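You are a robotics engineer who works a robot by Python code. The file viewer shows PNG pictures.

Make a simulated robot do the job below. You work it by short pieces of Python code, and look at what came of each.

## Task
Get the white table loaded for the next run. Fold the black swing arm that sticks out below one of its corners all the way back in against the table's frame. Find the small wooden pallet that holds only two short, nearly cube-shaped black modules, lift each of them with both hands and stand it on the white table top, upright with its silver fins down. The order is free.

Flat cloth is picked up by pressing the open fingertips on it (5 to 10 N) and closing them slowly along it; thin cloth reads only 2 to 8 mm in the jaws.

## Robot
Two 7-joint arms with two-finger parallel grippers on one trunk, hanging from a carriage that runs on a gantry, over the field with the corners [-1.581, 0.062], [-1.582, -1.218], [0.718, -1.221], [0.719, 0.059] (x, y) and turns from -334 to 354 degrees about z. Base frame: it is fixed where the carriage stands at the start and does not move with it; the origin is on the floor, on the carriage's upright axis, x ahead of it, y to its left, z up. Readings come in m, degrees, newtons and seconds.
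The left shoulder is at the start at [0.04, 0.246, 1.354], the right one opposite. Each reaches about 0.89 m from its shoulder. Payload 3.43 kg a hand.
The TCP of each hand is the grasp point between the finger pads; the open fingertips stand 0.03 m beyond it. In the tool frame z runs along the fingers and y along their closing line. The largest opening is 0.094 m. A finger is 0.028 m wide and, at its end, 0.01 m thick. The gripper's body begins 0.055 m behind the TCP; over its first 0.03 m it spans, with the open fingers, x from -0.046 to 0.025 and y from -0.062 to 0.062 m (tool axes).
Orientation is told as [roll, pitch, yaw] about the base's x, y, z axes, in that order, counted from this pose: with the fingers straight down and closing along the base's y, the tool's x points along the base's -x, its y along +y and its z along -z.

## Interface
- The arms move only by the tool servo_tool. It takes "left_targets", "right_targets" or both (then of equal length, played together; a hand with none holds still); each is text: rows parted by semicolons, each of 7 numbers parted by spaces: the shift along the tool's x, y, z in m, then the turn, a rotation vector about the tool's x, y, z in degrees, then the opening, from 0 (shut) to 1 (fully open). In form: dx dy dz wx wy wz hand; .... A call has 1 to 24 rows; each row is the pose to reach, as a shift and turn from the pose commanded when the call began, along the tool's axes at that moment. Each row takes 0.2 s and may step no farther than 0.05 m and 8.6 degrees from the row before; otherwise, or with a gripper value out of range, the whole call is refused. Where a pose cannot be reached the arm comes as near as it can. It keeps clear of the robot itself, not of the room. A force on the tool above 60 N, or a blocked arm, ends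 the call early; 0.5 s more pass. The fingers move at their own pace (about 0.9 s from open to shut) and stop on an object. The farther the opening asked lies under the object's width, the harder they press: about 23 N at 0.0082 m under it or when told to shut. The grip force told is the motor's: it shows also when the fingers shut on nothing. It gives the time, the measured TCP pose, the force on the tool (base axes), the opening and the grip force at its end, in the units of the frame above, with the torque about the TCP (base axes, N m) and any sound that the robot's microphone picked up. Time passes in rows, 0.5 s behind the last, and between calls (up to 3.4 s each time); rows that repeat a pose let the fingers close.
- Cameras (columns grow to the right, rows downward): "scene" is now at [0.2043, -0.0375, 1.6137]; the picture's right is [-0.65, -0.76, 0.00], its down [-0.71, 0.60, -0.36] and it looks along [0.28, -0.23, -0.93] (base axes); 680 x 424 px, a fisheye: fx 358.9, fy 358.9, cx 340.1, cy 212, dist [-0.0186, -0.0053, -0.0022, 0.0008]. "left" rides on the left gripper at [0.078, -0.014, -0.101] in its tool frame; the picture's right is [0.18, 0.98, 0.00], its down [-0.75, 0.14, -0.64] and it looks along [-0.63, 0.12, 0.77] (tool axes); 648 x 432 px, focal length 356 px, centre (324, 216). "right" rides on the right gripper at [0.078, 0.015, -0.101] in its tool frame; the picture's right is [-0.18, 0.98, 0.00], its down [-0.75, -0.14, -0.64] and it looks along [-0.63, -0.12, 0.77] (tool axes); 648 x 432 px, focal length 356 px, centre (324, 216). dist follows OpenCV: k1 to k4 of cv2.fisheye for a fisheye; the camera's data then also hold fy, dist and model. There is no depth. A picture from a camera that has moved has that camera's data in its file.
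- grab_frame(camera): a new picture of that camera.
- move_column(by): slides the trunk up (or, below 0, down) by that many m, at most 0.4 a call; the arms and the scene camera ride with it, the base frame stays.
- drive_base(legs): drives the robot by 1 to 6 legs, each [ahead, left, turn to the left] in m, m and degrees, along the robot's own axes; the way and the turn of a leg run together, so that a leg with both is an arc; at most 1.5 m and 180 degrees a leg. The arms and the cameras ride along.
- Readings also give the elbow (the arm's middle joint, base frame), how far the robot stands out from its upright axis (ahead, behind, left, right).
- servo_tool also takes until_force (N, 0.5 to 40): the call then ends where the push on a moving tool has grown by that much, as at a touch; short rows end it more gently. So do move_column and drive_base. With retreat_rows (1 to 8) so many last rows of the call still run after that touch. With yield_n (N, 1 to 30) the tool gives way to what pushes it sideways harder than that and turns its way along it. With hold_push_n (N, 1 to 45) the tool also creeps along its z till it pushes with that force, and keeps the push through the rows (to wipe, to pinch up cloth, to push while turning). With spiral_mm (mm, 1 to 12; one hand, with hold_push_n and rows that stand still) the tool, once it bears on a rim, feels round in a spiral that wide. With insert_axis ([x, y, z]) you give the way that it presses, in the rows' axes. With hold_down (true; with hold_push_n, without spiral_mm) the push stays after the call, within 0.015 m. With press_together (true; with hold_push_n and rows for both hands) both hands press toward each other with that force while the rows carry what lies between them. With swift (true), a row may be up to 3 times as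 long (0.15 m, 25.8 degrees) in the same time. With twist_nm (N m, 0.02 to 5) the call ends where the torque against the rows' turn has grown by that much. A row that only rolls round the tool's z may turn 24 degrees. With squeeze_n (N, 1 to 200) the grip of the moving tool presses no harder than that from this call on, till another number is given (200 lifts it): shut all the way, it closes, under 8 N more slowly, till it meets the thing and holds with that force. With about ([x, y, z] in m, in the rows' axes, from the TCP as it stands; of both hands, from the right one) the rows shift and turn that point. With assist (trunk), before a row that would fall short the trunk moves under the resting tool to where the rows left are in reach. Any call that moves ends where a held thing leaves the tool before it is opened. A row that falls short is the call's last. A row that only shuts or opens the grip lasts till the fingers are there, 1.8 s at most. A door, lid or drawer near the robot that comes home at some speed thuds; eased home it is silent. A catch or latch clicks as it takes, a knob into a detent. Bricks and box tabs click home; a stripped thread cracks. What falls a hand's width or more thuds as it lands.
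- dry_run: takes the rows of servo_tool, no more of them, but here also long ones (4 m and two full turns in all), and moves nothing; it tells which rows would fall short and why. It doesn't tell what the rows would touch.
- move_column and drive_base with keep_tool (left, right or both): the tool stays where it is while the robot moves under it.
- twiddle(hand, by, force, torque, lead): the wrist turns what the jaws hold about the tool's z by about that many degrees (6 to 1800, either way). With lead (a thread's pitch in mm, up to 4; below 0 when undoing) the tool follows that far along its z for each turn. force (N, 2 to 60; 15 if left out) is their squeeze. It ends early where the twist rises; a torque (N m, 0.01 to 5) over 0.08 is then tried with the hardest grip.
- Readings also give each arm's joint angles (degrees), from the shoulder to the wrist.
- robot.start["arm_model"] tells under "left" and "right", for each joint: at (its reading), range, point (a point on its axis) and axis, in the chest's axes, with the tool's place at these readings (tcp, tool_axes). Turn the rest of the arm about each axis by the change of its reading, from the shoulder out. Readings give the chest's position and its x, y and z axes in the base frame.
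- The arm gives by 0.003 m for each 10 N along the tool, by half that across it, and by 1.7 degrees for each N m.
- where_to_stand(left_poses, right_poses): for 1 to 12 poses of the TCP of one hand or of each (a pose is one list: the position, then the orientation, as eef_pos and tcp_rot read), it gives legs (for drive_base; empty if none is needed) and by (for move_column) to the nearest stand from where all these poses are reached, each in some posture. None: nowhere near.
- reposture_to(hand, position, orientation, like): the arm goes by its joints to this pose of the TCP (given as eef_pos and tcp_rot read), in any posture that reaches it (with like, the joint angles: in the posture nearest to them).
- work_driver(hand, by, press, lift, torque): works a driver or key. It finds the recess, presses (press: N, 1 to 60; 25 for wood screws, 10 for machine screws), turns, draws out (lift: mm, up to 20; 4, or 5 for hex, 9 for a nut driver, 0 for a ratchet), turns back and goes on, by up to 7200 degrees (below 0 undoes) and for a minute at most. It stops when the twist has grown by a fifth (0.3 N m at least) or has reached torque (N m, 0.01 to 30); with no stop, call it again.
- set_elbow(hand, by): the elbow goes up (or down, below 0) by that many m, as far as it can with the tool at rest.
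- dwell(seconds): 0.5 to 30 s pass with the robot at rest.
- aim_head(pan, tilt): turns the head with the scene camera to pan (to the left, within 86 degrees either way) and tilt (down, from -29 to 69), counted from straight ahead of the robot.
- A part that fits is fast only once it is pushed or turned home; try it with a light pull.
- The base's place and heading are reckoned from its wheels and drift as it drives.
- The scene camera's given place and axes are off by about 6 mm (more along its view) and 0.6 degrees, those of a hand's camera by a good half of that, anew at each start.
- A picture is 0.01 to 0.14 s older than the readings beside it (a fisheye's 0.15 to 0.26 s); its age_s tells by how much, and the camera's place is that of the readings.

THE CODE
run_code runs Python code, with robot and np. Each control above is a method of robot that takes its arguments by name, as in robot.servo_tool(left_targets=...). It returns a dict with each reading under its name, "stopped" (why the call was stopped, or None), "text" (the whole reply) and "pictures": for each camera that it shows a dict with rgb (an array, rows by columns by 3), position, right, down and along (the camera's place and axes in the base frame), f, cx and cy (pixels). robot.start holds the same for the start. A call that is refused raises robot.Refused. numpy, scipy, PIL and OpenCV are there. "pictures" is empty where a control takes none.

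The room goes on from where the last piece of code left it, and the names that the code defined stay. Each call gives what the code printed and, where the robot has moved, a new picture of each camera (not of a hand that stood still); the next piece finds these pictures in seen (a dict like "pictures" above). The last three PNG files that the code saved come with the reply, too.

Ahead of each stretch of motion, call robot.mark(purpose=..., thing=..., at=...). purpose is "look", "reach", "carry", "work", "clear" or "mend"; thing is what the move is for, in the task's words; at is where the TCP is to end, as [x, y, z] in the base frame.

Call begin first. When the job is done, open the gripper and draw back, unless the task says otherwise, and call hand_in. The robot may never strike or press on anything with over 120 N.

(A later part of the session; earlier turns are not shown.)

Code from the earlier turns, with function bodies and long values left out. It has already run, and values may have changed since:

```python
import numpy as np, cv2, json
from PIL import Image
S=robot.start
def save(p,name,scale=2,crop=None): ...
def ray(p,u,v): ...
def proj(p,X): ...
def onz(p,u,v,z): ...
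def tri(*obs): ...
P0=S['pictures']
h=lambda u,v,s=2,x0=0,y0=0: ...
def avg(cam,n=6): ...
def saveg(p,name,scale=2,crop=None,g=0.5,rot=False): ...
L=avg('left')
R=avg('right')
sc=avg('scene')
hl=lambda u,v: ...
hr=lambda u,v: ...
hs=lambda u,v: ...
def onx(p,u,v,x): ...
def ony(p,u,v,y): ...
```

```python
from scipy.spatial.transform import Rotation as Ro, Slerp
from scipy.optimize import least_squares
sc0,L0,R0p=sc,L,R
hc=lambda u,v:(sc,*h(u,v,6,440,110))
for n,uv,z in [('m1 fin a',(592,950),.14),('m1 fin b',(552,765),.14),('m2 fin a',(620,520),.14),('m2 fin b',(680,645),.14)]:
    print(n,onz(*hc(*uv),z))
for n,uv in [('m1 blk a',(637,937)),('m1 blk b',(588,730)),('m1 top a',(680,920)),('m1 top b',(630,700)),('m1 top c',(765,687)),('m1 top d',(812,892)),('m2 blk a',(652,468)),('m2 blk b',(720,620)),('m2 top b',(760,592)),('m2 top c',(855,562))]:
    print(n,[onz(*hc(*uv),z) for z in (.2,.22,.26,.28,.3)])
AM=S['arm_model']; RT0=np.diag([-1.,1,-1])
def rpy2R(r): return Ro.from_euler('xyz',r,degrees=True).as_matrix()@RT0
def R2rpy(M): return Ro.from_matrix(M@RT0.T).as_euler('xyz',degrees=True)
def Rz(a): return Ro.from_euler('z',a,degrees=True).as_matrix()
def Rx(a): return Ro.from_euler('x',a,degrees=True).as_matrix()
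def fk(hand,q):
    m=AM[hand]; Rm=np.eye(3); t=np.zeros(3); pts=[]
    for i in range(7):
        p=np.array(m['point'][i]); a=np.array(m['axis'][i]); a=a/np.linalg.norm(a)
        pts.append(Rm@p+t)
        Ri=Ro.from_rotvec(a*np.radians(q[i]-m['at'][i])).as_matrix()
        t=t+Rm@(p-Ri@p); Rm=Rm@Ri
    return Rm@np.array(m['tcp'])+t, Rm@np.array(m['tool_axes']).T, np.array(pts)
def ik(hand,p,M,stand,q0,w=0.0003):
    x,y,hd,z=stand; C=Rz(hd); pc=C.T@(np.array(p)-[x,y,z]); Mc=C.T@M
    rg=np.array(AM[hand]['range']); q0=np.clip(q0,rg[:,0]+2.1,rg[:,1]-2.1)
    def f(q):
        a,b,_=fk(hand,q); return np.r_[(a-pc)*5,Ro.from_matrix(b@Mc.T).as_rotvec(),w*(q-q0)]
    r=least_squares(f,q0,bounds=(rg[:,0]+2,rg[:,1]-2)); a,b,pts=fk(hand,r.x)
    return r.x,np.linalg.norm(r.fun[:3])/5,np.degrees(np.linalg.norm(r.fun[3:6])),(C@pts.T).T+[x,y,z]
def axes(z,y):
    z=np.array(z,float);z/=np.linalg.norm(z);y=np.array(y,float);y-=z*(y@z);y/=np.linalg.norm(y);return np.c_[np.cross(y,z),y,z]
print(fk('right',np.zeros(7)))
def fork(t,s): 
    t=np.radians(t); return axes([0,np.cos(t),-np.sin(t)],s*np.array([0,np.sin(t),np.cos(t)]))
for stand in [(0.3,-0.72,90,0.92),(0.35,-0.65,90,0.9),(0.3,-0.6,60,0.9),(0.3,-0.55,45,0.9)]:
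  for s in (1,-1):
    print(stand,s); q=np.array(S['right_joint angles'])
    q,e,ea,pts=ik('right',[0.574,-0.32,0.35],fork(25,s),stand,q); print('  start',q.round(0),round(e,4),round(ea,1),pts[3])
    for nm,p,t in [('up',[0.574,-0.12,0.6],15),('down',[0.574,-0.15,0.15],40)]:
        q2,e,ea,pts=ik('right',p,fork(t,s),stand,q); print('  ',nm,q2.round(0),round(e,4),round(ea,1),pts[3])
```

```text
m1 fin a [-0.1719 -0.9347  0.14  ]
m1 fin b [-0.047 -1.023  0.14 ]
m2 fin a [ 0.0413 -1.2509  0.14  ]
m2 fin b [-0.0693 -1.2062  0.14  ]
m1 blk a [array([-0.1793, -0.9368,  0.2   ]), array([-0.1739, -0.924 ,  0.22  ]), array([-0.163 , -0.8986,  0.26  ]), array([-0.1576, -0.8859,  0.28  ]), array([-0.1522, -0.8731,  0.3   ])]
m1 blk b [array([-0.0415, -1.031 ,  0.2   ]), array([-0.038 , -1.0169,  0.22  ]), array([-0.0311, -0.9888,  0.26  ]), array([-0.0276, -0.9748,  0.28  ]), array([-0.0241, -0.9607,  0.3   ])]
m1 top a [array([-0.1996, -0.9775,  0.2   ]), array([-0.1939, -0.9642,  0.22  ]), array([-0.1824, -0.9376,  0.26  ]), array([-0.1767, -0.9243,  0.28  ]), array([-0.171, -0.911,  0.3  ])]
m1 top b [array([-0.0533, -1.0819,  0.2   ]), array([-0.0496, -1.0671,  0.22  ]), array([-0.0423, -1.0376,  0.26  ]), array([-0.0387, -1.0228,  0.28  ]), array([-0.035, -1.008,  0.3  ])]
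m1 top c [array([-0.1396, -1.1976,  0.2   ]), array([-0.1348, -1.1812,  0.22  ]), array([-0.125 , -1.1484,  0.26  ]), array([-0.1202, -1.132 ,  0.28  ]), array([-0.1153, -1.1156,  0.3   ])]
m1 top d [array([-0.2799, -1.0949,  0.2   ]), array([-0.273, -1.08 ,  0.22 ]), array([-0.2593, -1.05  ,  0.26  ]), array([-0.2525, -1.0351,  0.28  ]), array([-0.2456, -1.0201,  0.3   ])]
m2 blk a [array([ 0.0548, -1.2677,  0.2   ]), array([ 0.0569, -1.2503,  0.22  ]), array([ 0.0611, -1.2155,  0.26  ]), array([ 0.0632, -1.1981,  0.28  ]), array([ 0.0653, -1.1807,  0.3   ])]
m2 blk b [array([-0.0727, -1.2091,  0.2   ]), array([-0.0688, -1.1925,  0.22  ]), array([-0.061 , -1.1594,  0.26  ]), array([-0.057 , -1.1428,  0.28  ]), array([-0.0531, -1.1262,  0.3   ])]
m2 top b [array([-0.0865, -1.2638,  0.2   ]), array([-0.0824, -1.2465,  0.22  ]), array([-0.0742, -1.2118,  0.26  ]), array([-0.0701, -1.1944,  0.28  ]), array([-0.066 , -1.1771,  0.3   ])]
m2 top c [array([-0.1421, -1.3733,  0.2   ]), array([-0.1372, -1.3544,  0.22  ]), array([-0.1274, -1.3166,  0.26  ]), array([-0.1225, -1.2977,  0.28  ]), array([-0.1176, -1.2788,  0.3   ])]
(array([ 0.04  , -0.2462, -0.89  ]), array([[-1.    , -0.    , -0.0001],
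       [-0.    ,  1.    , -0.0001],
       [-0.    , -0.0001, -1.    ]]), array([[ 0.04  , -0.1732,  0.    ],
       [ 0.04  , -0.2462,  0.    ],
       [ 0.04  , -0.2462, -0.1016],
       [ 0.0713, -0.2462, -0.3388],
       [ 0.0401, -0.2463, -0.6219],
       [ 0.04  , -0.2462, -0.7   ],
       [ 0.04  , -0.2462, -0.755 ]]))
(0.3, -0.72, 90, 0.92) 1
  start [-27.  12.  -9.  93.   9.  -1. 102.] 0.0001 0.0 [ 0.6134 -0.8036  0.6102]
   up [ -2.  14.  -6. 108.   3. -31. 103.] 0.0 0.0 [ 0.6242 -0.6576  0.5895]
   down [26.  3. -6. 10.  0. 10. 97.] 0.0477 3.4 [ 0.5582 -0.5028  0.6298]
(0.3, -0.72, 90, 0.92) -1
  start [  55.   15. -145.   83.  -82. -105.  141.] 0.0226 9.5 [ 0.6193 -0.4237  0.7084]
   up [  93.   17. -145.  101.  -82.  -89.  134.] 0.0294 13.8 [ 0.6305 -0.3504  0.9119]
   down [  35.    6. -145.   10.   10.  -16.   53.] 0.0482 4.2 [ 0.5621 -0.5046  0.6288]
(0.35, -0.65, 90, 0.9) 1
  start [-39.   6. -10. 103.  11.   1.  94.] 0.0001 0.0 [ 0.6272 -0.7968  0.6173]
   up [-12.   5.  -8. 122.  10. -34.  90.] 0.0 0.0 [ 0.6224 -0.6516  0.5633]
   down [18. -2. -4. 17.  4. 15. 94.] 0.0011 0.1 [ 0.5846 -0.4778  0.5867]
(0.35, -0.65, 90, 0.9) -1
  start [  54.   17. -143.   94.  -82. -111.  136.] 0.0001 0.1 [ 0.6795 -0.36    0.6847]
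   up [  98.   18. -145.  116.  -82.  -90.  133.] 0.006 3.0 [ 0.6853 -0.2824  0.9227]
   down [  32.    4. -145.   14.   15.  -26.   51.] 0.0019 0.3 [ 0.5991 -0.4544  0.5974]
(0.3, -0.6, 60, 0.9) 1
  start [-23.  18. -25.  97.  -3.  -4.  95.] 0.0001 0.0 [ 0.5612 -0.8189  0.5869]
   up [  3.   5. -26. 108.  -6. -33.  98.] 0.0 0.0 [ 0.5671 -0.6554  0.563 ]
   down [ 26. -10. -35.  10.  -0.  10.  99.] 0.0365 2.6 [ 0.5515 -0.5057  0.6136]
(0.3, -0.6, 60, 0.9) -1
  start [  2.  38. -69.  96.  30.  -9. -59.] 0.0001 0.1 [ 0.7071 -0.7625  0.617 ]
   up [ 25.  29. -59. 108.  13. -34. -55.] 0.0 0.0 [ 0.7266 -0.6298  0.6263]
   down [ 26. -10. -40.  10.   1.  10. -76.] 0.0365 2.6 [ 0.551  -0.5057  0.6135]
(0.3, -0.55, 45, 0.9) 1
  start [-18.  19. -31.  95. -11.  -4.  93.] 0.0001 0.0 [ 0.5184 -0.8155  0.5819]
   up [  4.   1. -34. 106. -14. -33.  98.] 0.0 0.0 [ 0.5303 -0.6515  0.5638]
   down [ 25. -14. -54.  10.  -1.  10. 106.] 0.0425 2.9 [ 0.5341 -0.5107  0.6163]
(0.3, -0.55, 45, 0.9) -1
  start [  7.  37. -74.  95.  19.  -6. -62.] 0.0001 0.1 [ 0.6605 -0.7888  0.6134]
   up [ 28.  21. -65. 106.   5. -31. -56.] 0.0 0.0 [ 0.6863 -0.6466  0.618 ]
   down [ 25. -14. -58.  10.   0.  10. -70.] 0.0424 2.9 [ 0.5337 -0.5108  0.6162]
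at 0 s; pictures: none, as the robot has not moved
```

```python
def interp(p0,M0,p1,M1,n):
    sl=Slerp([0,1],Ro.from_matrix([M0,M1]))
    return [(np.array(p0)+(np.array(p1)-np.array(p0))*s,sl(s).as_matrix()) for s in np.linspace(0,1,n+1)[1:]]
for stand in [(0.3,-0.72,0,0.92),(0.35,-0.72,0,0.9),(0.35,-0.75,0,0.88),(0.3,-0.8,0,0.95)]:
    s=1
    print(stand,s); q=np.array([0,10,0,60,0,-60,0.])
    q,e,ea,pts=ik('left',[0.574,-0.32,0.35],fork(25,s),stand,q); print('  start',q.round(0),round(e,4),round(ea,1),pts[3])
    for nm,p,t in [('up',[0.574,-0.12,0.6],15),('down',[0.574,-0.15,0.15],45)]:
        q2,e,ea,pts=ik('left',p,fork(t,s),stand,q); print('  ',nm,q2.round(0),round(e,4),round(ea,1),pts[3])
def sq(hand,t,hd=0,s=1):
    t=np.radians(t); sg=1 if hand=='left' else -1
    return Rz(hd)@axes([0,-sg*np.cos(t),-np.sin(t)],[s*sg,0,0])
for t in (0,15,30):
  for s in (1,-1):
    for xa in (0.28,0.35):
        M=sq('left',t,0,s)
        q,e,ea,pts=ik('left',[xa,0.1,0.26],M,(0,0,0,0.86),np.array([0,20,0,50,0,-10,0.]))
        print(t,s,xa,'toolx',M[:,0],q.round(0),round(e,4),round(ea,1),pts[3])
print(robot.where_to_stand(left_poses=[[0.574,-0.32,0.35]+list(R2rpy(fork(25,1))),[0.574,-0.12,0.6]+list(R2rpy(fork(15,1))),[0.574,-0.15,0.15]+list(R2rpy(fork(45,1)))])['text'])
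for n,uv in dict(a=(733,268),b=(929,133),c=(487,48)).items(): print('big pallet',onz(sc,*h(*uv),.14))
for n,uv in dict(a=(730,160),b=(760,193),c=(890,105)).items(): print('long module',onz(sc,*h(*uv),.30))
```

```text
(0.3, -0.72, 0, 0.92) 1
  start [  12.   43.  -70.   89.   -7. -112.   67.] 0.0001 0.1 [ 0.4075 -0.2663  0.6591]
   up [  13.   88.  -66.  121.   22. -112.   34.] 0.0001 0.0 [ 0.3611 -0.1362  0.8837]
   down [ 17.  23. -66.  16.  -3. -42.  58.] 0.0013 0.2 [ 0.4461 -0.3651  0.6156]
(0.35, -0.72, 0, 0.9) 1
  start [   9.   49.  -75.   99.   -1. -113.   67.] 0.0063 2.7 [ 0.4377 -0.2361  0.6614]
   up [  16.   96.  -76.  129.   24. -112.   39.] 0.0001 0.0 [ 0.3957 -0.1338  0.9079]
   down [  8.  39. -68.  45.  -5. -54.  66.] 0.0002 0.0 [ 0.442  -0.2848  0.622 ]
(0.35, -0.75, 0, 0.88) 1
  start [   7.   54.  -71.  103.   -2. -113.   66.] 0.0036 1.6 [ 0.4276 -0.2461  0.6611]
   up [  18.  101.  -79.  129.   32. -107.   31.] 0.0001 0.1 [ 0.3856 -0.1653  0.9137]
   down [  6.  44. -65.  50.  -6. -53.  65.] 0.0001 0.0 [ 0.4332 -0.2909  0.6182]
(0.3, -0.8, 0, 0.95) 1
  start [  14.   47.  -77.   81.    9. -100.   55.] 0.0001 0.1 [ 0.4089 -0.3266  0.7064]
   up [  11.   87.  -70.  107.   42. -100.   18.] 0.0001 0.1 [ 0.3592 -0.217   0.9062]
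   down [ 16.  27. -60.  10.  -0. -28.  50.] 0.0455 4.8 [ 0.4415 -0.4267  0.6512]
0 1 0.28 toolx [ 0.  0. -1.] [ 19.  30. -75.  51. -34.  66.  -5.] 0.0001 0.1 [0.1475 0.3894 0.5708]
0 1 0.35 toolx [ 0.  0. -1.] [ 28.  24. -84.  39. -22.  74.   9.] 0.0002 0.1 [0.1923 0.3541 0.5756]
0 -1 0.28 toolx [0. 0. 1.] [ 22.  20. -65.  30. -70.  65. 142.] 0.0005 0.2 [0.1741 0.3334 0.5597]
0 -1 0.35 toolx [0. 0. 1.] [ 30.  17. -81.  25. -47.  78. 167.] 0.0006 0.2 [0.2118 0.3138 0.5743]
15 1 0.28 toolx [ 0.      0.2588 -0.9659] [  5.  28. -38.  61. -63.  29. -21.] 0.0001 0.0 [0.0922 0.3897 0.556 ]
15 1 0.35 toolx [ 0.      0.2588 -0.9659] [ 20.  25. -50.  47. -61.  38. -19.] 0.0002 0.1 [0.1661 0.3697 0.5692]
15 -1 0.28 toolx [ 0.     -0.2588  0.9659] [  2.  17. -12.  52. -82.   9. 144.] 0.0001 0.0 [0.0819 0.3383 0.5352]
15 -1 0.35 toolx [ 0.     -0.2588  0.9659] [ 20.  15. -23.  29. -82.  16. 139.] 0.0001 0.1 [0.1788 0.3239 0.5593]
30 1 0.28 toolx [ 0.     0.5   -0.866] [ -2.  30. -31.  78. -58.   7. -12.] 0.0 0.0 [0.0567 0.4029 0.5585]
30 1 0.35 toolx [ 0.     0.5   -0.866] [  9.  25. -31.  64. -64.   7. -15.] 0.0 0.0 [0.1173 0.3757 0.5551]
30 -1 0.28 toolx [ 0.    -0.5    0.866] [ -7.  10.   2.  70. -81. -17. 152.] 0.0002 0.1 [0.0299 0.3088 0.5258]
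30 -1 0.35 toolx [ 0.    -0.5    0.866] [  5.  10.   2.  56. -82. -19. 150.] 0.0002 0.1 [0.1031 0.303  0.5306]
legs: [[0.15, -0.3, 0.0], [0.0, 0.0, -90.0]]
by: -0.5
big pallet [ 0.8739 -0.772   0.14  ]
big pallet [ 0.8759 -1.5748  0.14  ]
big pallet [ 2.0692 -0.7793  0.14  ]
long module [ 1.0444 -0.9051  0.3   ]
long module [ 0.9207 -0.888   0.3   ]
long module [ 0.9377 -1.4007  0.3   ]
at 0 s; pictures: scene
```

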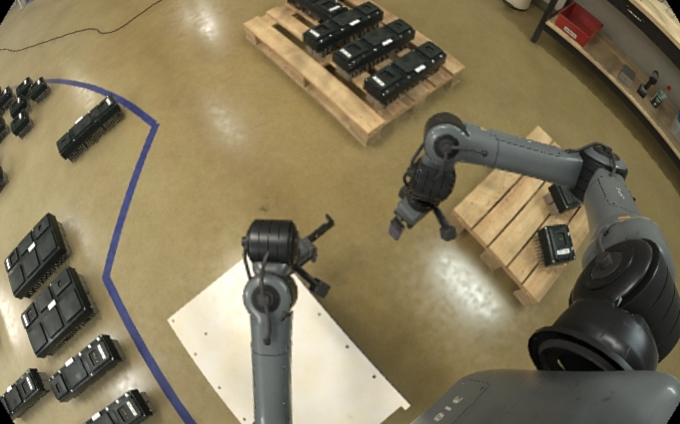

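```python
def margin(hand,q):
    rg=np.array(AM[hand]['range']); return np.min(np.minimum(q-rg[:,0],rg[:,1]-q))
def best(hand,p,M,stand):
    out=[]
    for q3 in (-70,-35,0,35,70):
        q,e,ea,pts=ik(hand,p,M,stand,np.array([0,25,q3,70,0,-20,0.]),w=0.001)
        if e<0.003 and ea<1.5: out.append((margin(hand,q),q,pts[3]))
    return max(out,key=lambda a:a[0]) if out else None
for stand in [(0.35,-0.72,0,0.9),(0.4,-0.78,0,0.9),(0.45,-0.75,20,0.9),(0.55,-0.72,45,0.9)]:
  for az in (90,70):
    print(stand,az)
    for nm,p,t in [('start',[0.574,-0.32,0.35],25),('up',[0.574,-0.12,0.6],20),('down',[0.574,-0.15,0.15],45)]:
        b=best('left',p,Rz(az-90)@fork(t,1),stand); print('   ',nm,None if b is None else (round(b[0]),b[1].round(0),b[2]))
```

```text
(0.35, -0.72, 0, 0.9) 90
    start (4, array([-19., -15.,   1.,  88.,  80.,  -8., -70.]), array([ 0.3146, -0.5624,  0.5803]))
    up (7, array([  -6.,  -16.,   35.,  129.,   62.,  -26., -117.]), array([ 0.3784, -0.5473,  0.5681]))
    down (42, array([ -3.,  30., -40.,  44.,  20., -50.,  27.]), array([ 0.3999, -0.3198,  0.5969]))
(0.35, -0.72, 0, 0.9) 70
    start (15, array([-31.,  -6.,  -8.,  96.,  69.,  -9., -68.]), array([ 0.2418, -0.5111,  0.5961]))
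    up (11, array([-43.,  17.,  17., 133.,  64., -43., -82.]), array([ 0.1941, -0.3652,  0.644 ]))
    down (45, array([ -6.,  35., -50.,  47.,  25., -39.,  21.]), array([ 0.3815, -0.2975,  0.6092]))
(0.4, -0.78, 0, 0.9) 90
    start (9, array([-27.,  -9.,   4.,  94.,  75., -14., -67.]), array([ 0.3186, -0.5872,  0.5867]))
    up (18, array([ -23.,    3.,   34.,  126.,   66.,  -41., -100.]), array([ 0.3321, -0.5014,  0.579 ]))
    down (38, array([ -6.,  34., -37.,  40.,  16., -42.,  31.]), array([ 0.4325, -0.3609,  0.6071]))
(0.4, -0.78, 0, 0.9) 70
    start (20, array([-39.,   0.,  -3.,  99.,  64., -12., -61.]), array([ 0.2515, -0.5328,  0.6169]))
    up (14, array([-50.,  10.,  38., 130.,  33., -43., -60.]), array([ 0.2038, -0.4589,  0.6669]))
    down (39, array([-14.,  18.,   9.,  41.,  22., -10., -29.]), array([ 0.3915, -0.4234,  0.5819]))
(0.45, -0.75, 20, 0.9) 90
    start (11, array([-25.,  -9., -10.,  92.,  73.,  -7., -72.]), array([ 0.319 , -0.6004,  0.5846]))
    up (14, array([  12.,   90.,  -58.,  129.,    4., -101.,   38.]), array([ 0.3073, -0.1793,  0.8798]))
    down (38, array([  7.,  28., -53.,  40.,  22., -43.,  19.]), array([ 0.407 , -0.3564,  0.594 ]))
(0.45, -0.75, 20, 0.9) 70
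    start (23, array([-34.,   3., -16.,  98.,  61.,  -7., -69.]), array([ 0.243 , -0.5521,  0.6037]))
    up (13, array([-39.,  26.,  12., 131.,  48., -44., -73.]), array([ 0.1959, -0.4182,  0.6447]))
    down (41, array([ -5.,  22., -21.,  43.,  26., -16., -24.]), array([ 0.3671, -0.3966,  0.5796]))
(0.55, -0.72, 45, 0.9) 90
    start (20, array([-29.,  -3., -25.,  93.,  64.,  -3., -75.]), array([ 0.33  , -0.6378,  0.5905]))
    up (19, array([ -12.,    2.,   -7.,  125.,   61.,  -33., -111.]), array([ 0.3705, -0.5401,  0.5622]))
    down (34, array([ 15.,  20., -68.,  36.,  25., -37.,   6.]), array([ 0.411 , -0.3855,  0.5866]))
(0.55, -0.72, 45, 0.9) 70
    start (32, array([-34.,  11., -28., 100.,  51.,  -4., -73.]), array([ 0.2502, -0.5984,  0.6076]))
    up (15, array([ -6.,  66., -44., 129.,  66., -52., -56.]), array([ 0.1956, -0.2996,  0.7429]))
    down (40, array([  3.,  17., -32.,  42.,  22., -10., -38.]), array([ 0.3767, -0.4257,  0.5736]))
at 0 s; pictures: none, as the robot has not moved
```

```python
last=S
def show(r):
    global last
    last=r; print(r['text'])
def leg_to(x,y,hd):
    x0,y0,h0=last['robot x, y, heading']; th=np.radians(hd-h0)
    d=(Rz(h0).T@[x-x0,y-y0,0])[:2]
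    if abs(th)>1e-4:
        a,b=np.sin(th)/th,(1-np.cos(th))/th; d=np.linalg.solve([[a,-b],[b,a]],d)
    return [float(d[0]),float(d[1]),float(hd-h0)]
robot.mark(purpose='reach',thing='black swing arm',at=[0.574,-0.32,0.35])
lg=leg_to(0.27,-0.63,90); print(lg)
show(robot.drive_base(legs=[lg]))
```

```text
[-0.2880813237520095, -0.7064910332913449, 89.8]
clock: 5.4
left_eef_pos: [0.3233, -0.2382, 0.9141]
left_tcp_rot: [0.0, 0.0, 90.7]
left_force: [0.5, 0.5, 0.5]
left_moment: [-0.02, 0.0, -0.02]
left_finger_gap: 0.0939
left_grip_force: 0.0
left_joint angles: [13.3, -5.9, -48.0, 92.7, 20.9, -107.0, 27.9]
left_elbow: [0.0798, -0.491, 1.0369]
right_eef_pos: [0.6061, -0.3095, 0.8756]
right_tcp_rot: [0.0, 0.0, 90.7]
right_force: [0.8, -0.2, 0.1]
right_moment: [-0.01, 0.01, -0.02]
right_finger_gap: 0.0941
right_grip_force: 0.0
right_joint angles: [10.9, 58.9, -34.0, 112.9, -83.5, -36.1, 123.2]
right_elbow: [0.7975, -0.5217, 1.1713]
trunk travel left (down, up): [-0.507, 0.274]
robot x, y, heading: [0.2671, -0.6282, 90.7]
stands out: [0.44, 0.094, 0.31, 0.611]
chest position: [0.2696, -0.6274, 1.3548]
chest axes: [[-0.0124, 0.9999, 0.0], [-0.9999, -0.0124, -0.0002], [-0.0002, 0.0, 1.0]]
head pan, tilt: [-40.2, 68.8]
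cut short: leg 1
at 5 s; pictures: scene, right, left
```

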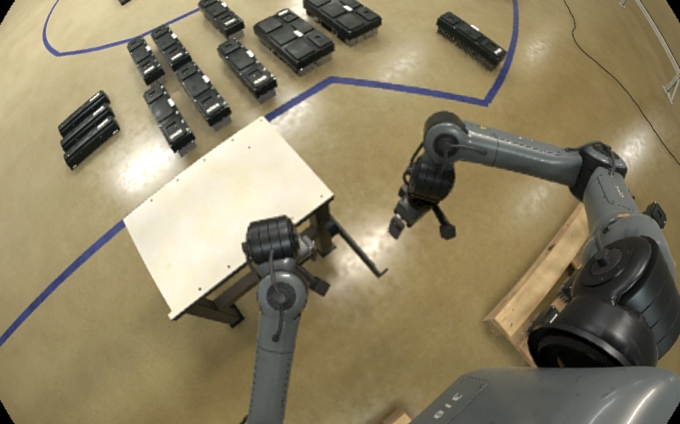

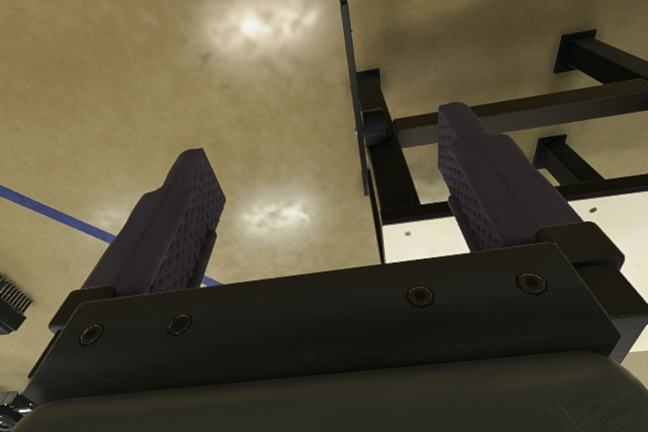

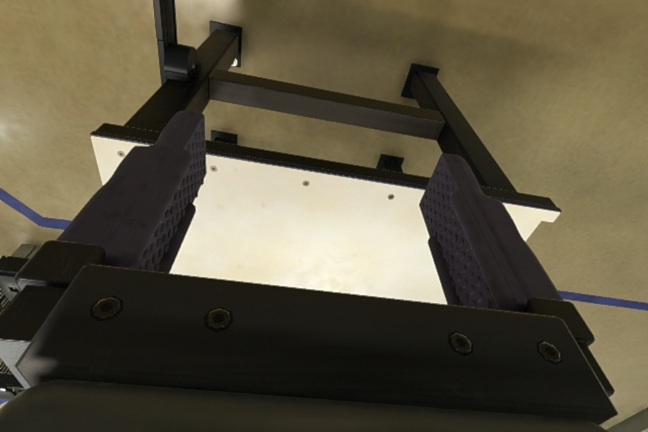

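```python
L1=avg('left');R1=avg('right');sc1=avg('scene')
saveg(R1,'a.png',5,(290,0,450,270),rot=True); saveg(L1,'b.png',6,(80,0,280,170),rot=True); saveg(sc1,'c.png',9,(290,180,410,300))
```

```text
at 5 s; pictures: a.png, b.png, c.png
```

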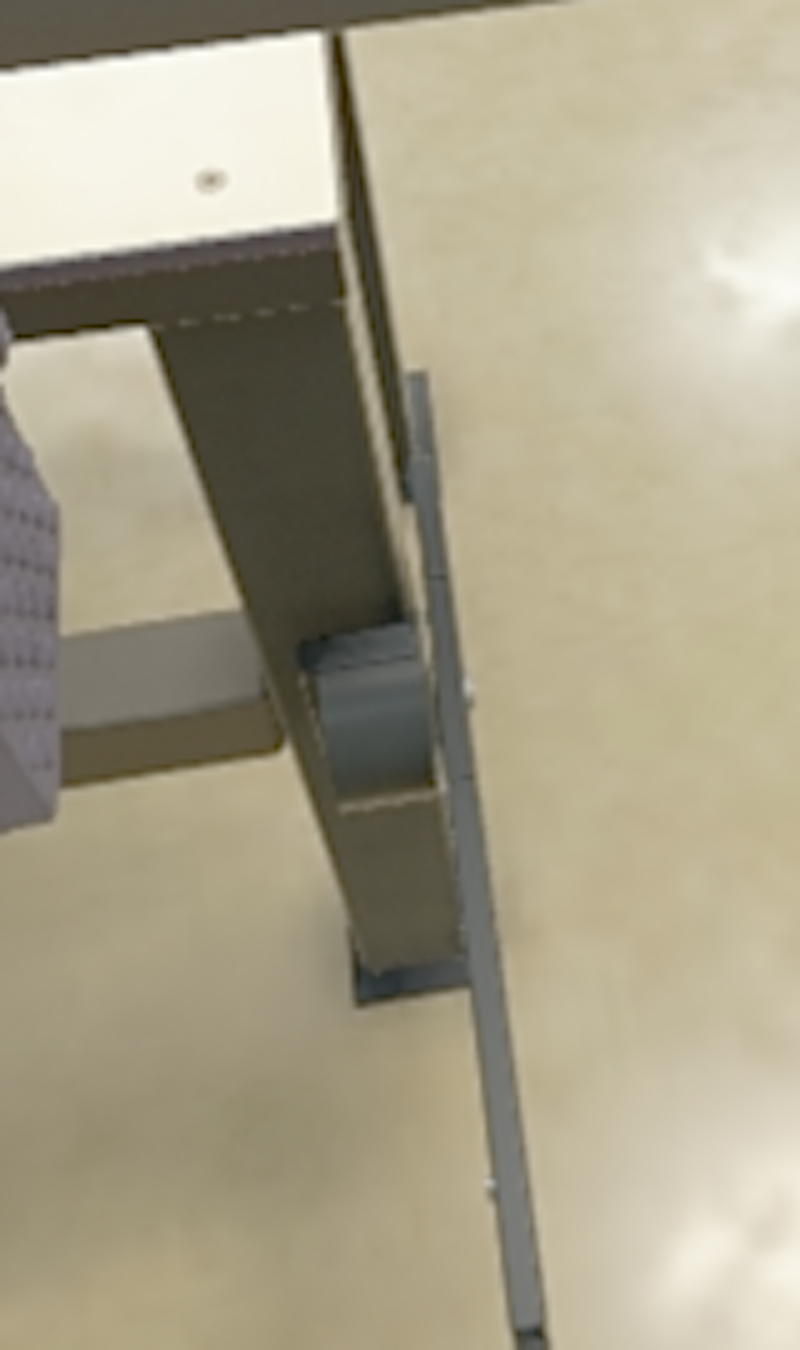

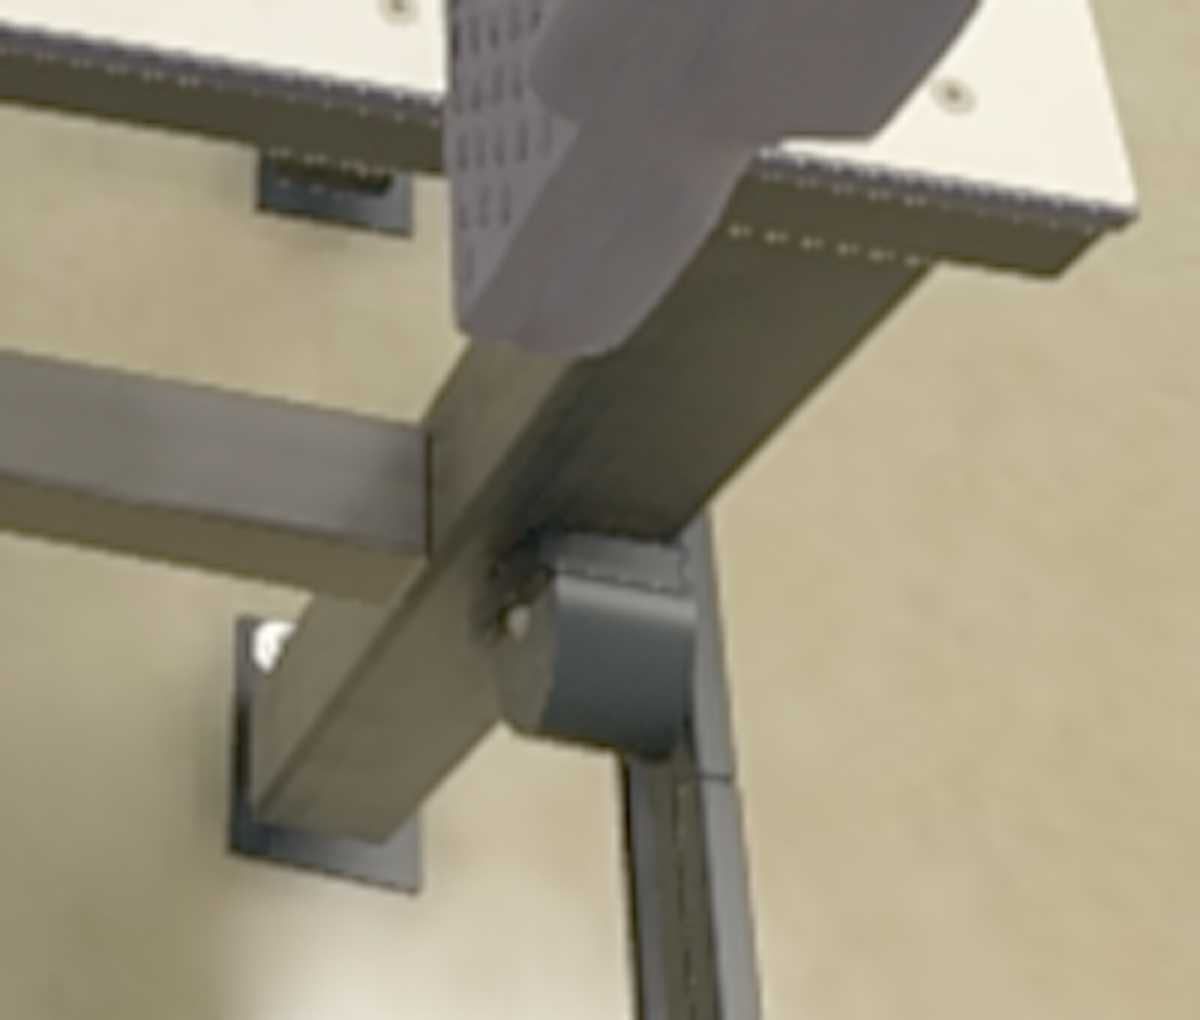

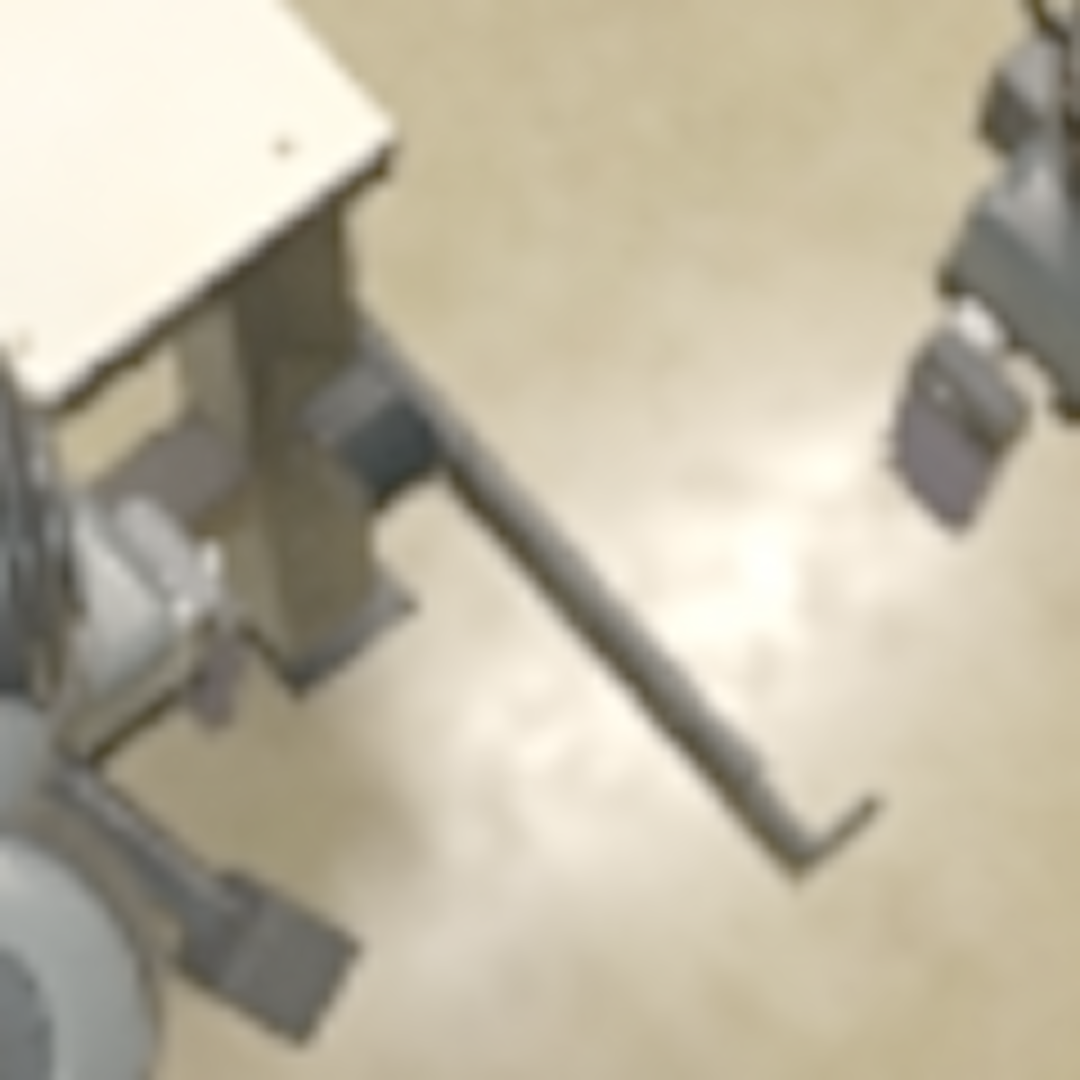

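```python
def hrot(p,u,v,s,x1,y1): return (p,x1-(u+.5)/s-.5,y1-(v+.5)/s-.5)
r1=lambda u,v:hrot(R1,u,v,5,450,270); l1=lambda u,v:hrot(L1,u,v,6,280,170); s1=lambda u,v:(sc1,*h(u,v,9,290,180))
print('screw1',tri(r1(210,180),l1(953,94)),tri(r1(210,180),l1(953,94),s1(283,147)))
print('corner',tri(r1(338,222),l1(1138,207)))
print('seam',tri(r1(462,777),l1(715,776)))
print('hub top -x',tri(r1(318,673),l1(556,573)))
print('hub top +x',tri(r1(418,657),l1(694,594)))
print('block top -x',tri(r1(302,643),l1(545,532)))
print('foot',tri(r1(356,1005),l1(229,851)))
for n,uv in dict(tail=(417,372),t2=(423,455),seam1=(438,577),seam2=(462,777),end=(530,1328),endl=(515,1330),endr=(545,1326)).items(): print(n,onz(*r1(*uv),0.36))
for n,uv in dict(bolt=(469,690),screw=(490,1186),led=(406,497)).items(): print(n,onz(*r1(*uv),0.335))
print(onz(*s1(797,875),.33),onz(*s1(880,800),.33))
saveg(R1,'a.png',12,(340,100,400,205),g=0.45,rot=True); saveg(sc1,'b.png',4,(110,100,400,340),g=0.6)
```

```text
screw1 (array([ 0.5392, -0.0499,  0.6302]), [0.0014, 0.0014]) (array([ 0.5383, -0.0505,  0.6305]), [0.0012, 0.002, 0.0017])
corner (array([ 0.5717, -0.0687,  0.6285]), [0.0017, 0.0017])
seam (array([ 0.5807, -0.1046,  0.3574]), [0.0003, 0.0003])
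hub top -x (array([ 0.5333, -0.063 ,  0.3757]), [0.0006, 0.0006])
hub top +x (array([ 0.5708, -0.0635,  0.3788]), [0.0016, 0.0016])
block top -x (array([ 0.5288, -0.0538,  0.3824]), [0.0002, 0.0002])
foot (array([ 0.5043, -0.0624,  0.0064]), [0.0006, 0.0006])
tail [0.5826 0.08   0.36  ]
t2 [0.5808 0.0368 0.36  ]
seam1 [ 0.5808 -0.0218  0.36  ]
seam2 [ 0.5807 -0.1061  0.36  ]
end [ 0.5809 -0.2836  0.36  ]
endl [ 0.5764 -0.2834  0.36  ]
endr [ 0.5855 -0.2839  0.36  ]
bolt [ 0.587  -0.0594  0.335 ]
screw [ 0.5731 -0.237   0.335 ]
led [0.5711 0.0339 0.335 ]
[ 0.5681 -0.3207  0.33  ] [ 0.6147 -0.3192  0.33  ]
at 5 s; pictures: a.png, b.png
```

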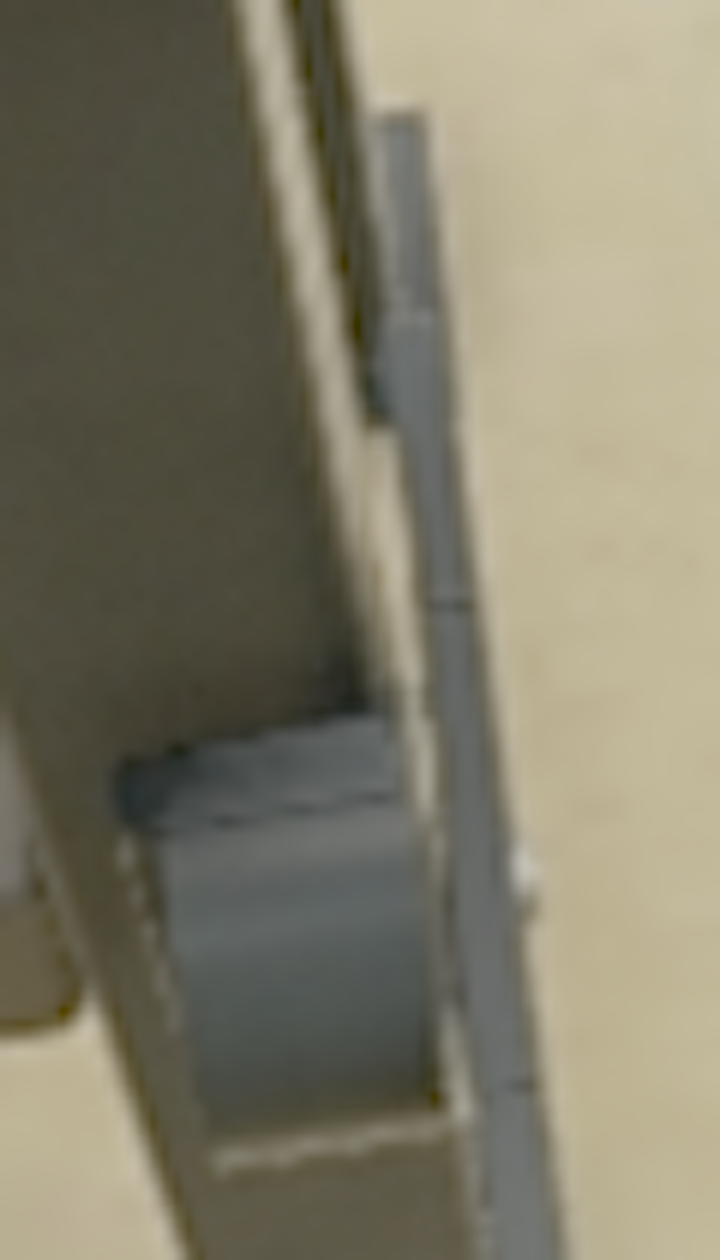

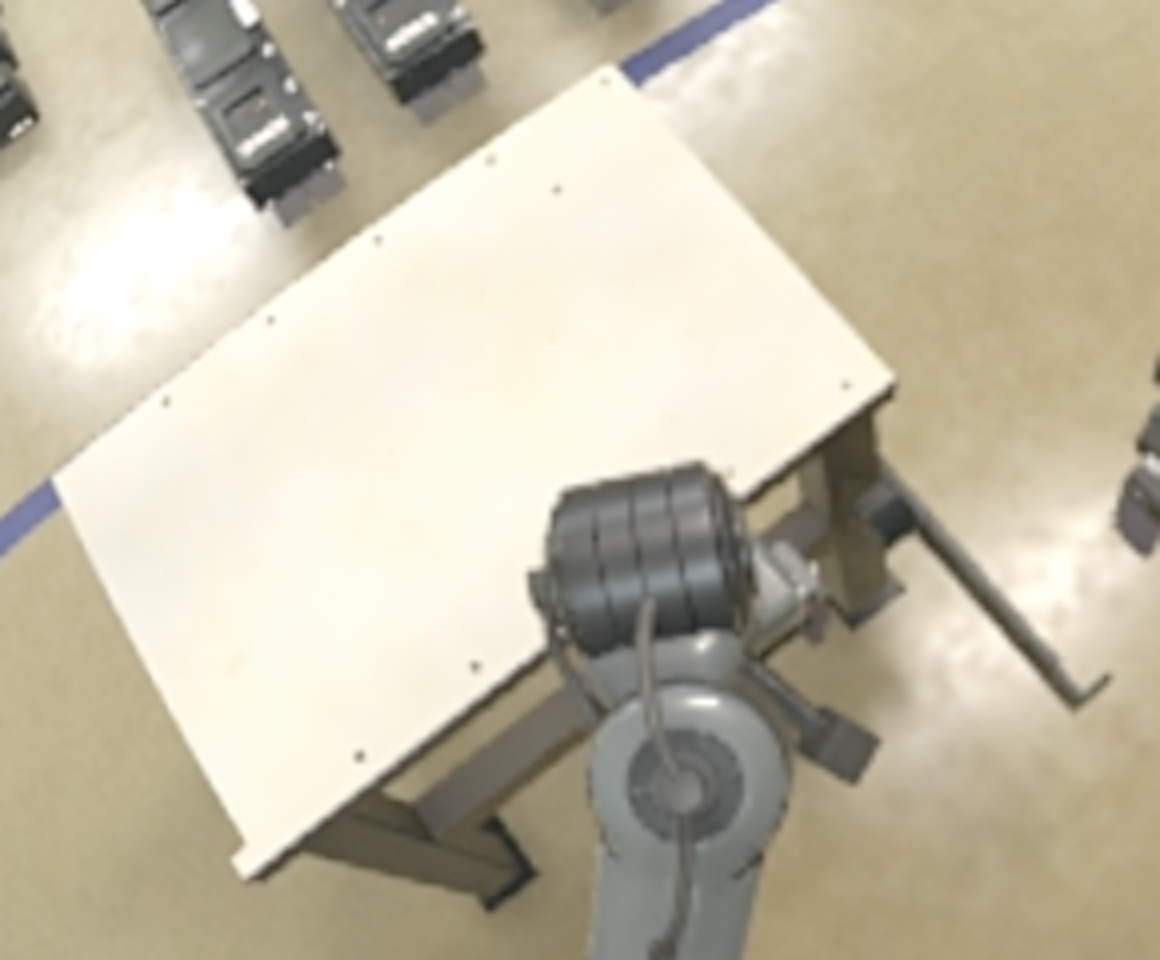

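```python
def pose(hand,r=None):
    r=r or last; return np.array(r[hand+'_eef_pos'],float),rpy2R(r[hand+'_tcp_rot'])
def rows(hand,path,op,base=None):
    p0,M0=base or pose(hand); out=[]
    for i,(p,M) in enumerate(path):
        d=M0.T@(np.array(p)-p0); w=Ro.from_matrix(M0.T@M).as_rotvec(degrees=True)
        o=op[i] if hasattr(op,'__len__') else op
        out.append(' '.join('%.5f'%v for v in [*d,*w,o]))
    return '; '.join(out)
def ease(n,k=0.5):
    s=np.linspace(0,1,n+1)[1:]; return (1-k)*s+k*(3*s**2-2*s**3)
def bez(p0,M0,pm,p1,M1,n,k=0.5):
    sl=Slerp([0,1],Ro.from_matrix([M0,M1])); p0,p1=np.array(p0),np.array(p1)
    pm=(p0+p1)/2 if pm is None else np.array(pm)
    return [((1-s)**2*p0+2*s*(1-s)*pm+s*s*p1,sl(min(s,1)).as_matrix()) for s in ease(n,k)]
r=robot.move_column(by=-0.4); last=r; print(r['stopped'],r['right_eef_pos'],r['left_eef_pos'],r['left_elbow'])
R2=avg('right');L2=avg('left');sc2=avg('scene')
p,M=pose('right'); path=bez(p,M,[0.59,-0.40,0.46],[0.58,-0.40,0.35],fork(12,1),17)
rw=rows('right',path,1); d=robot.dry_run(right_targets=rw); print(d['text'])
saveg(R2,'a.png',2,rot=True,g=0.6); saveg(sc2,'b.png',2,g=0.7); saveg(L2,'c.png',2,g=0.6,rot=True)
```

```text
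None [0.6059, -0.3085, 0.4762] [0.3234, -0.2376, 0.5144] [0.0776, -0.494, 0.6342]
every row is in reach
at 11 s; pictures: scene, right, left, a.png, b.png, c.png
```

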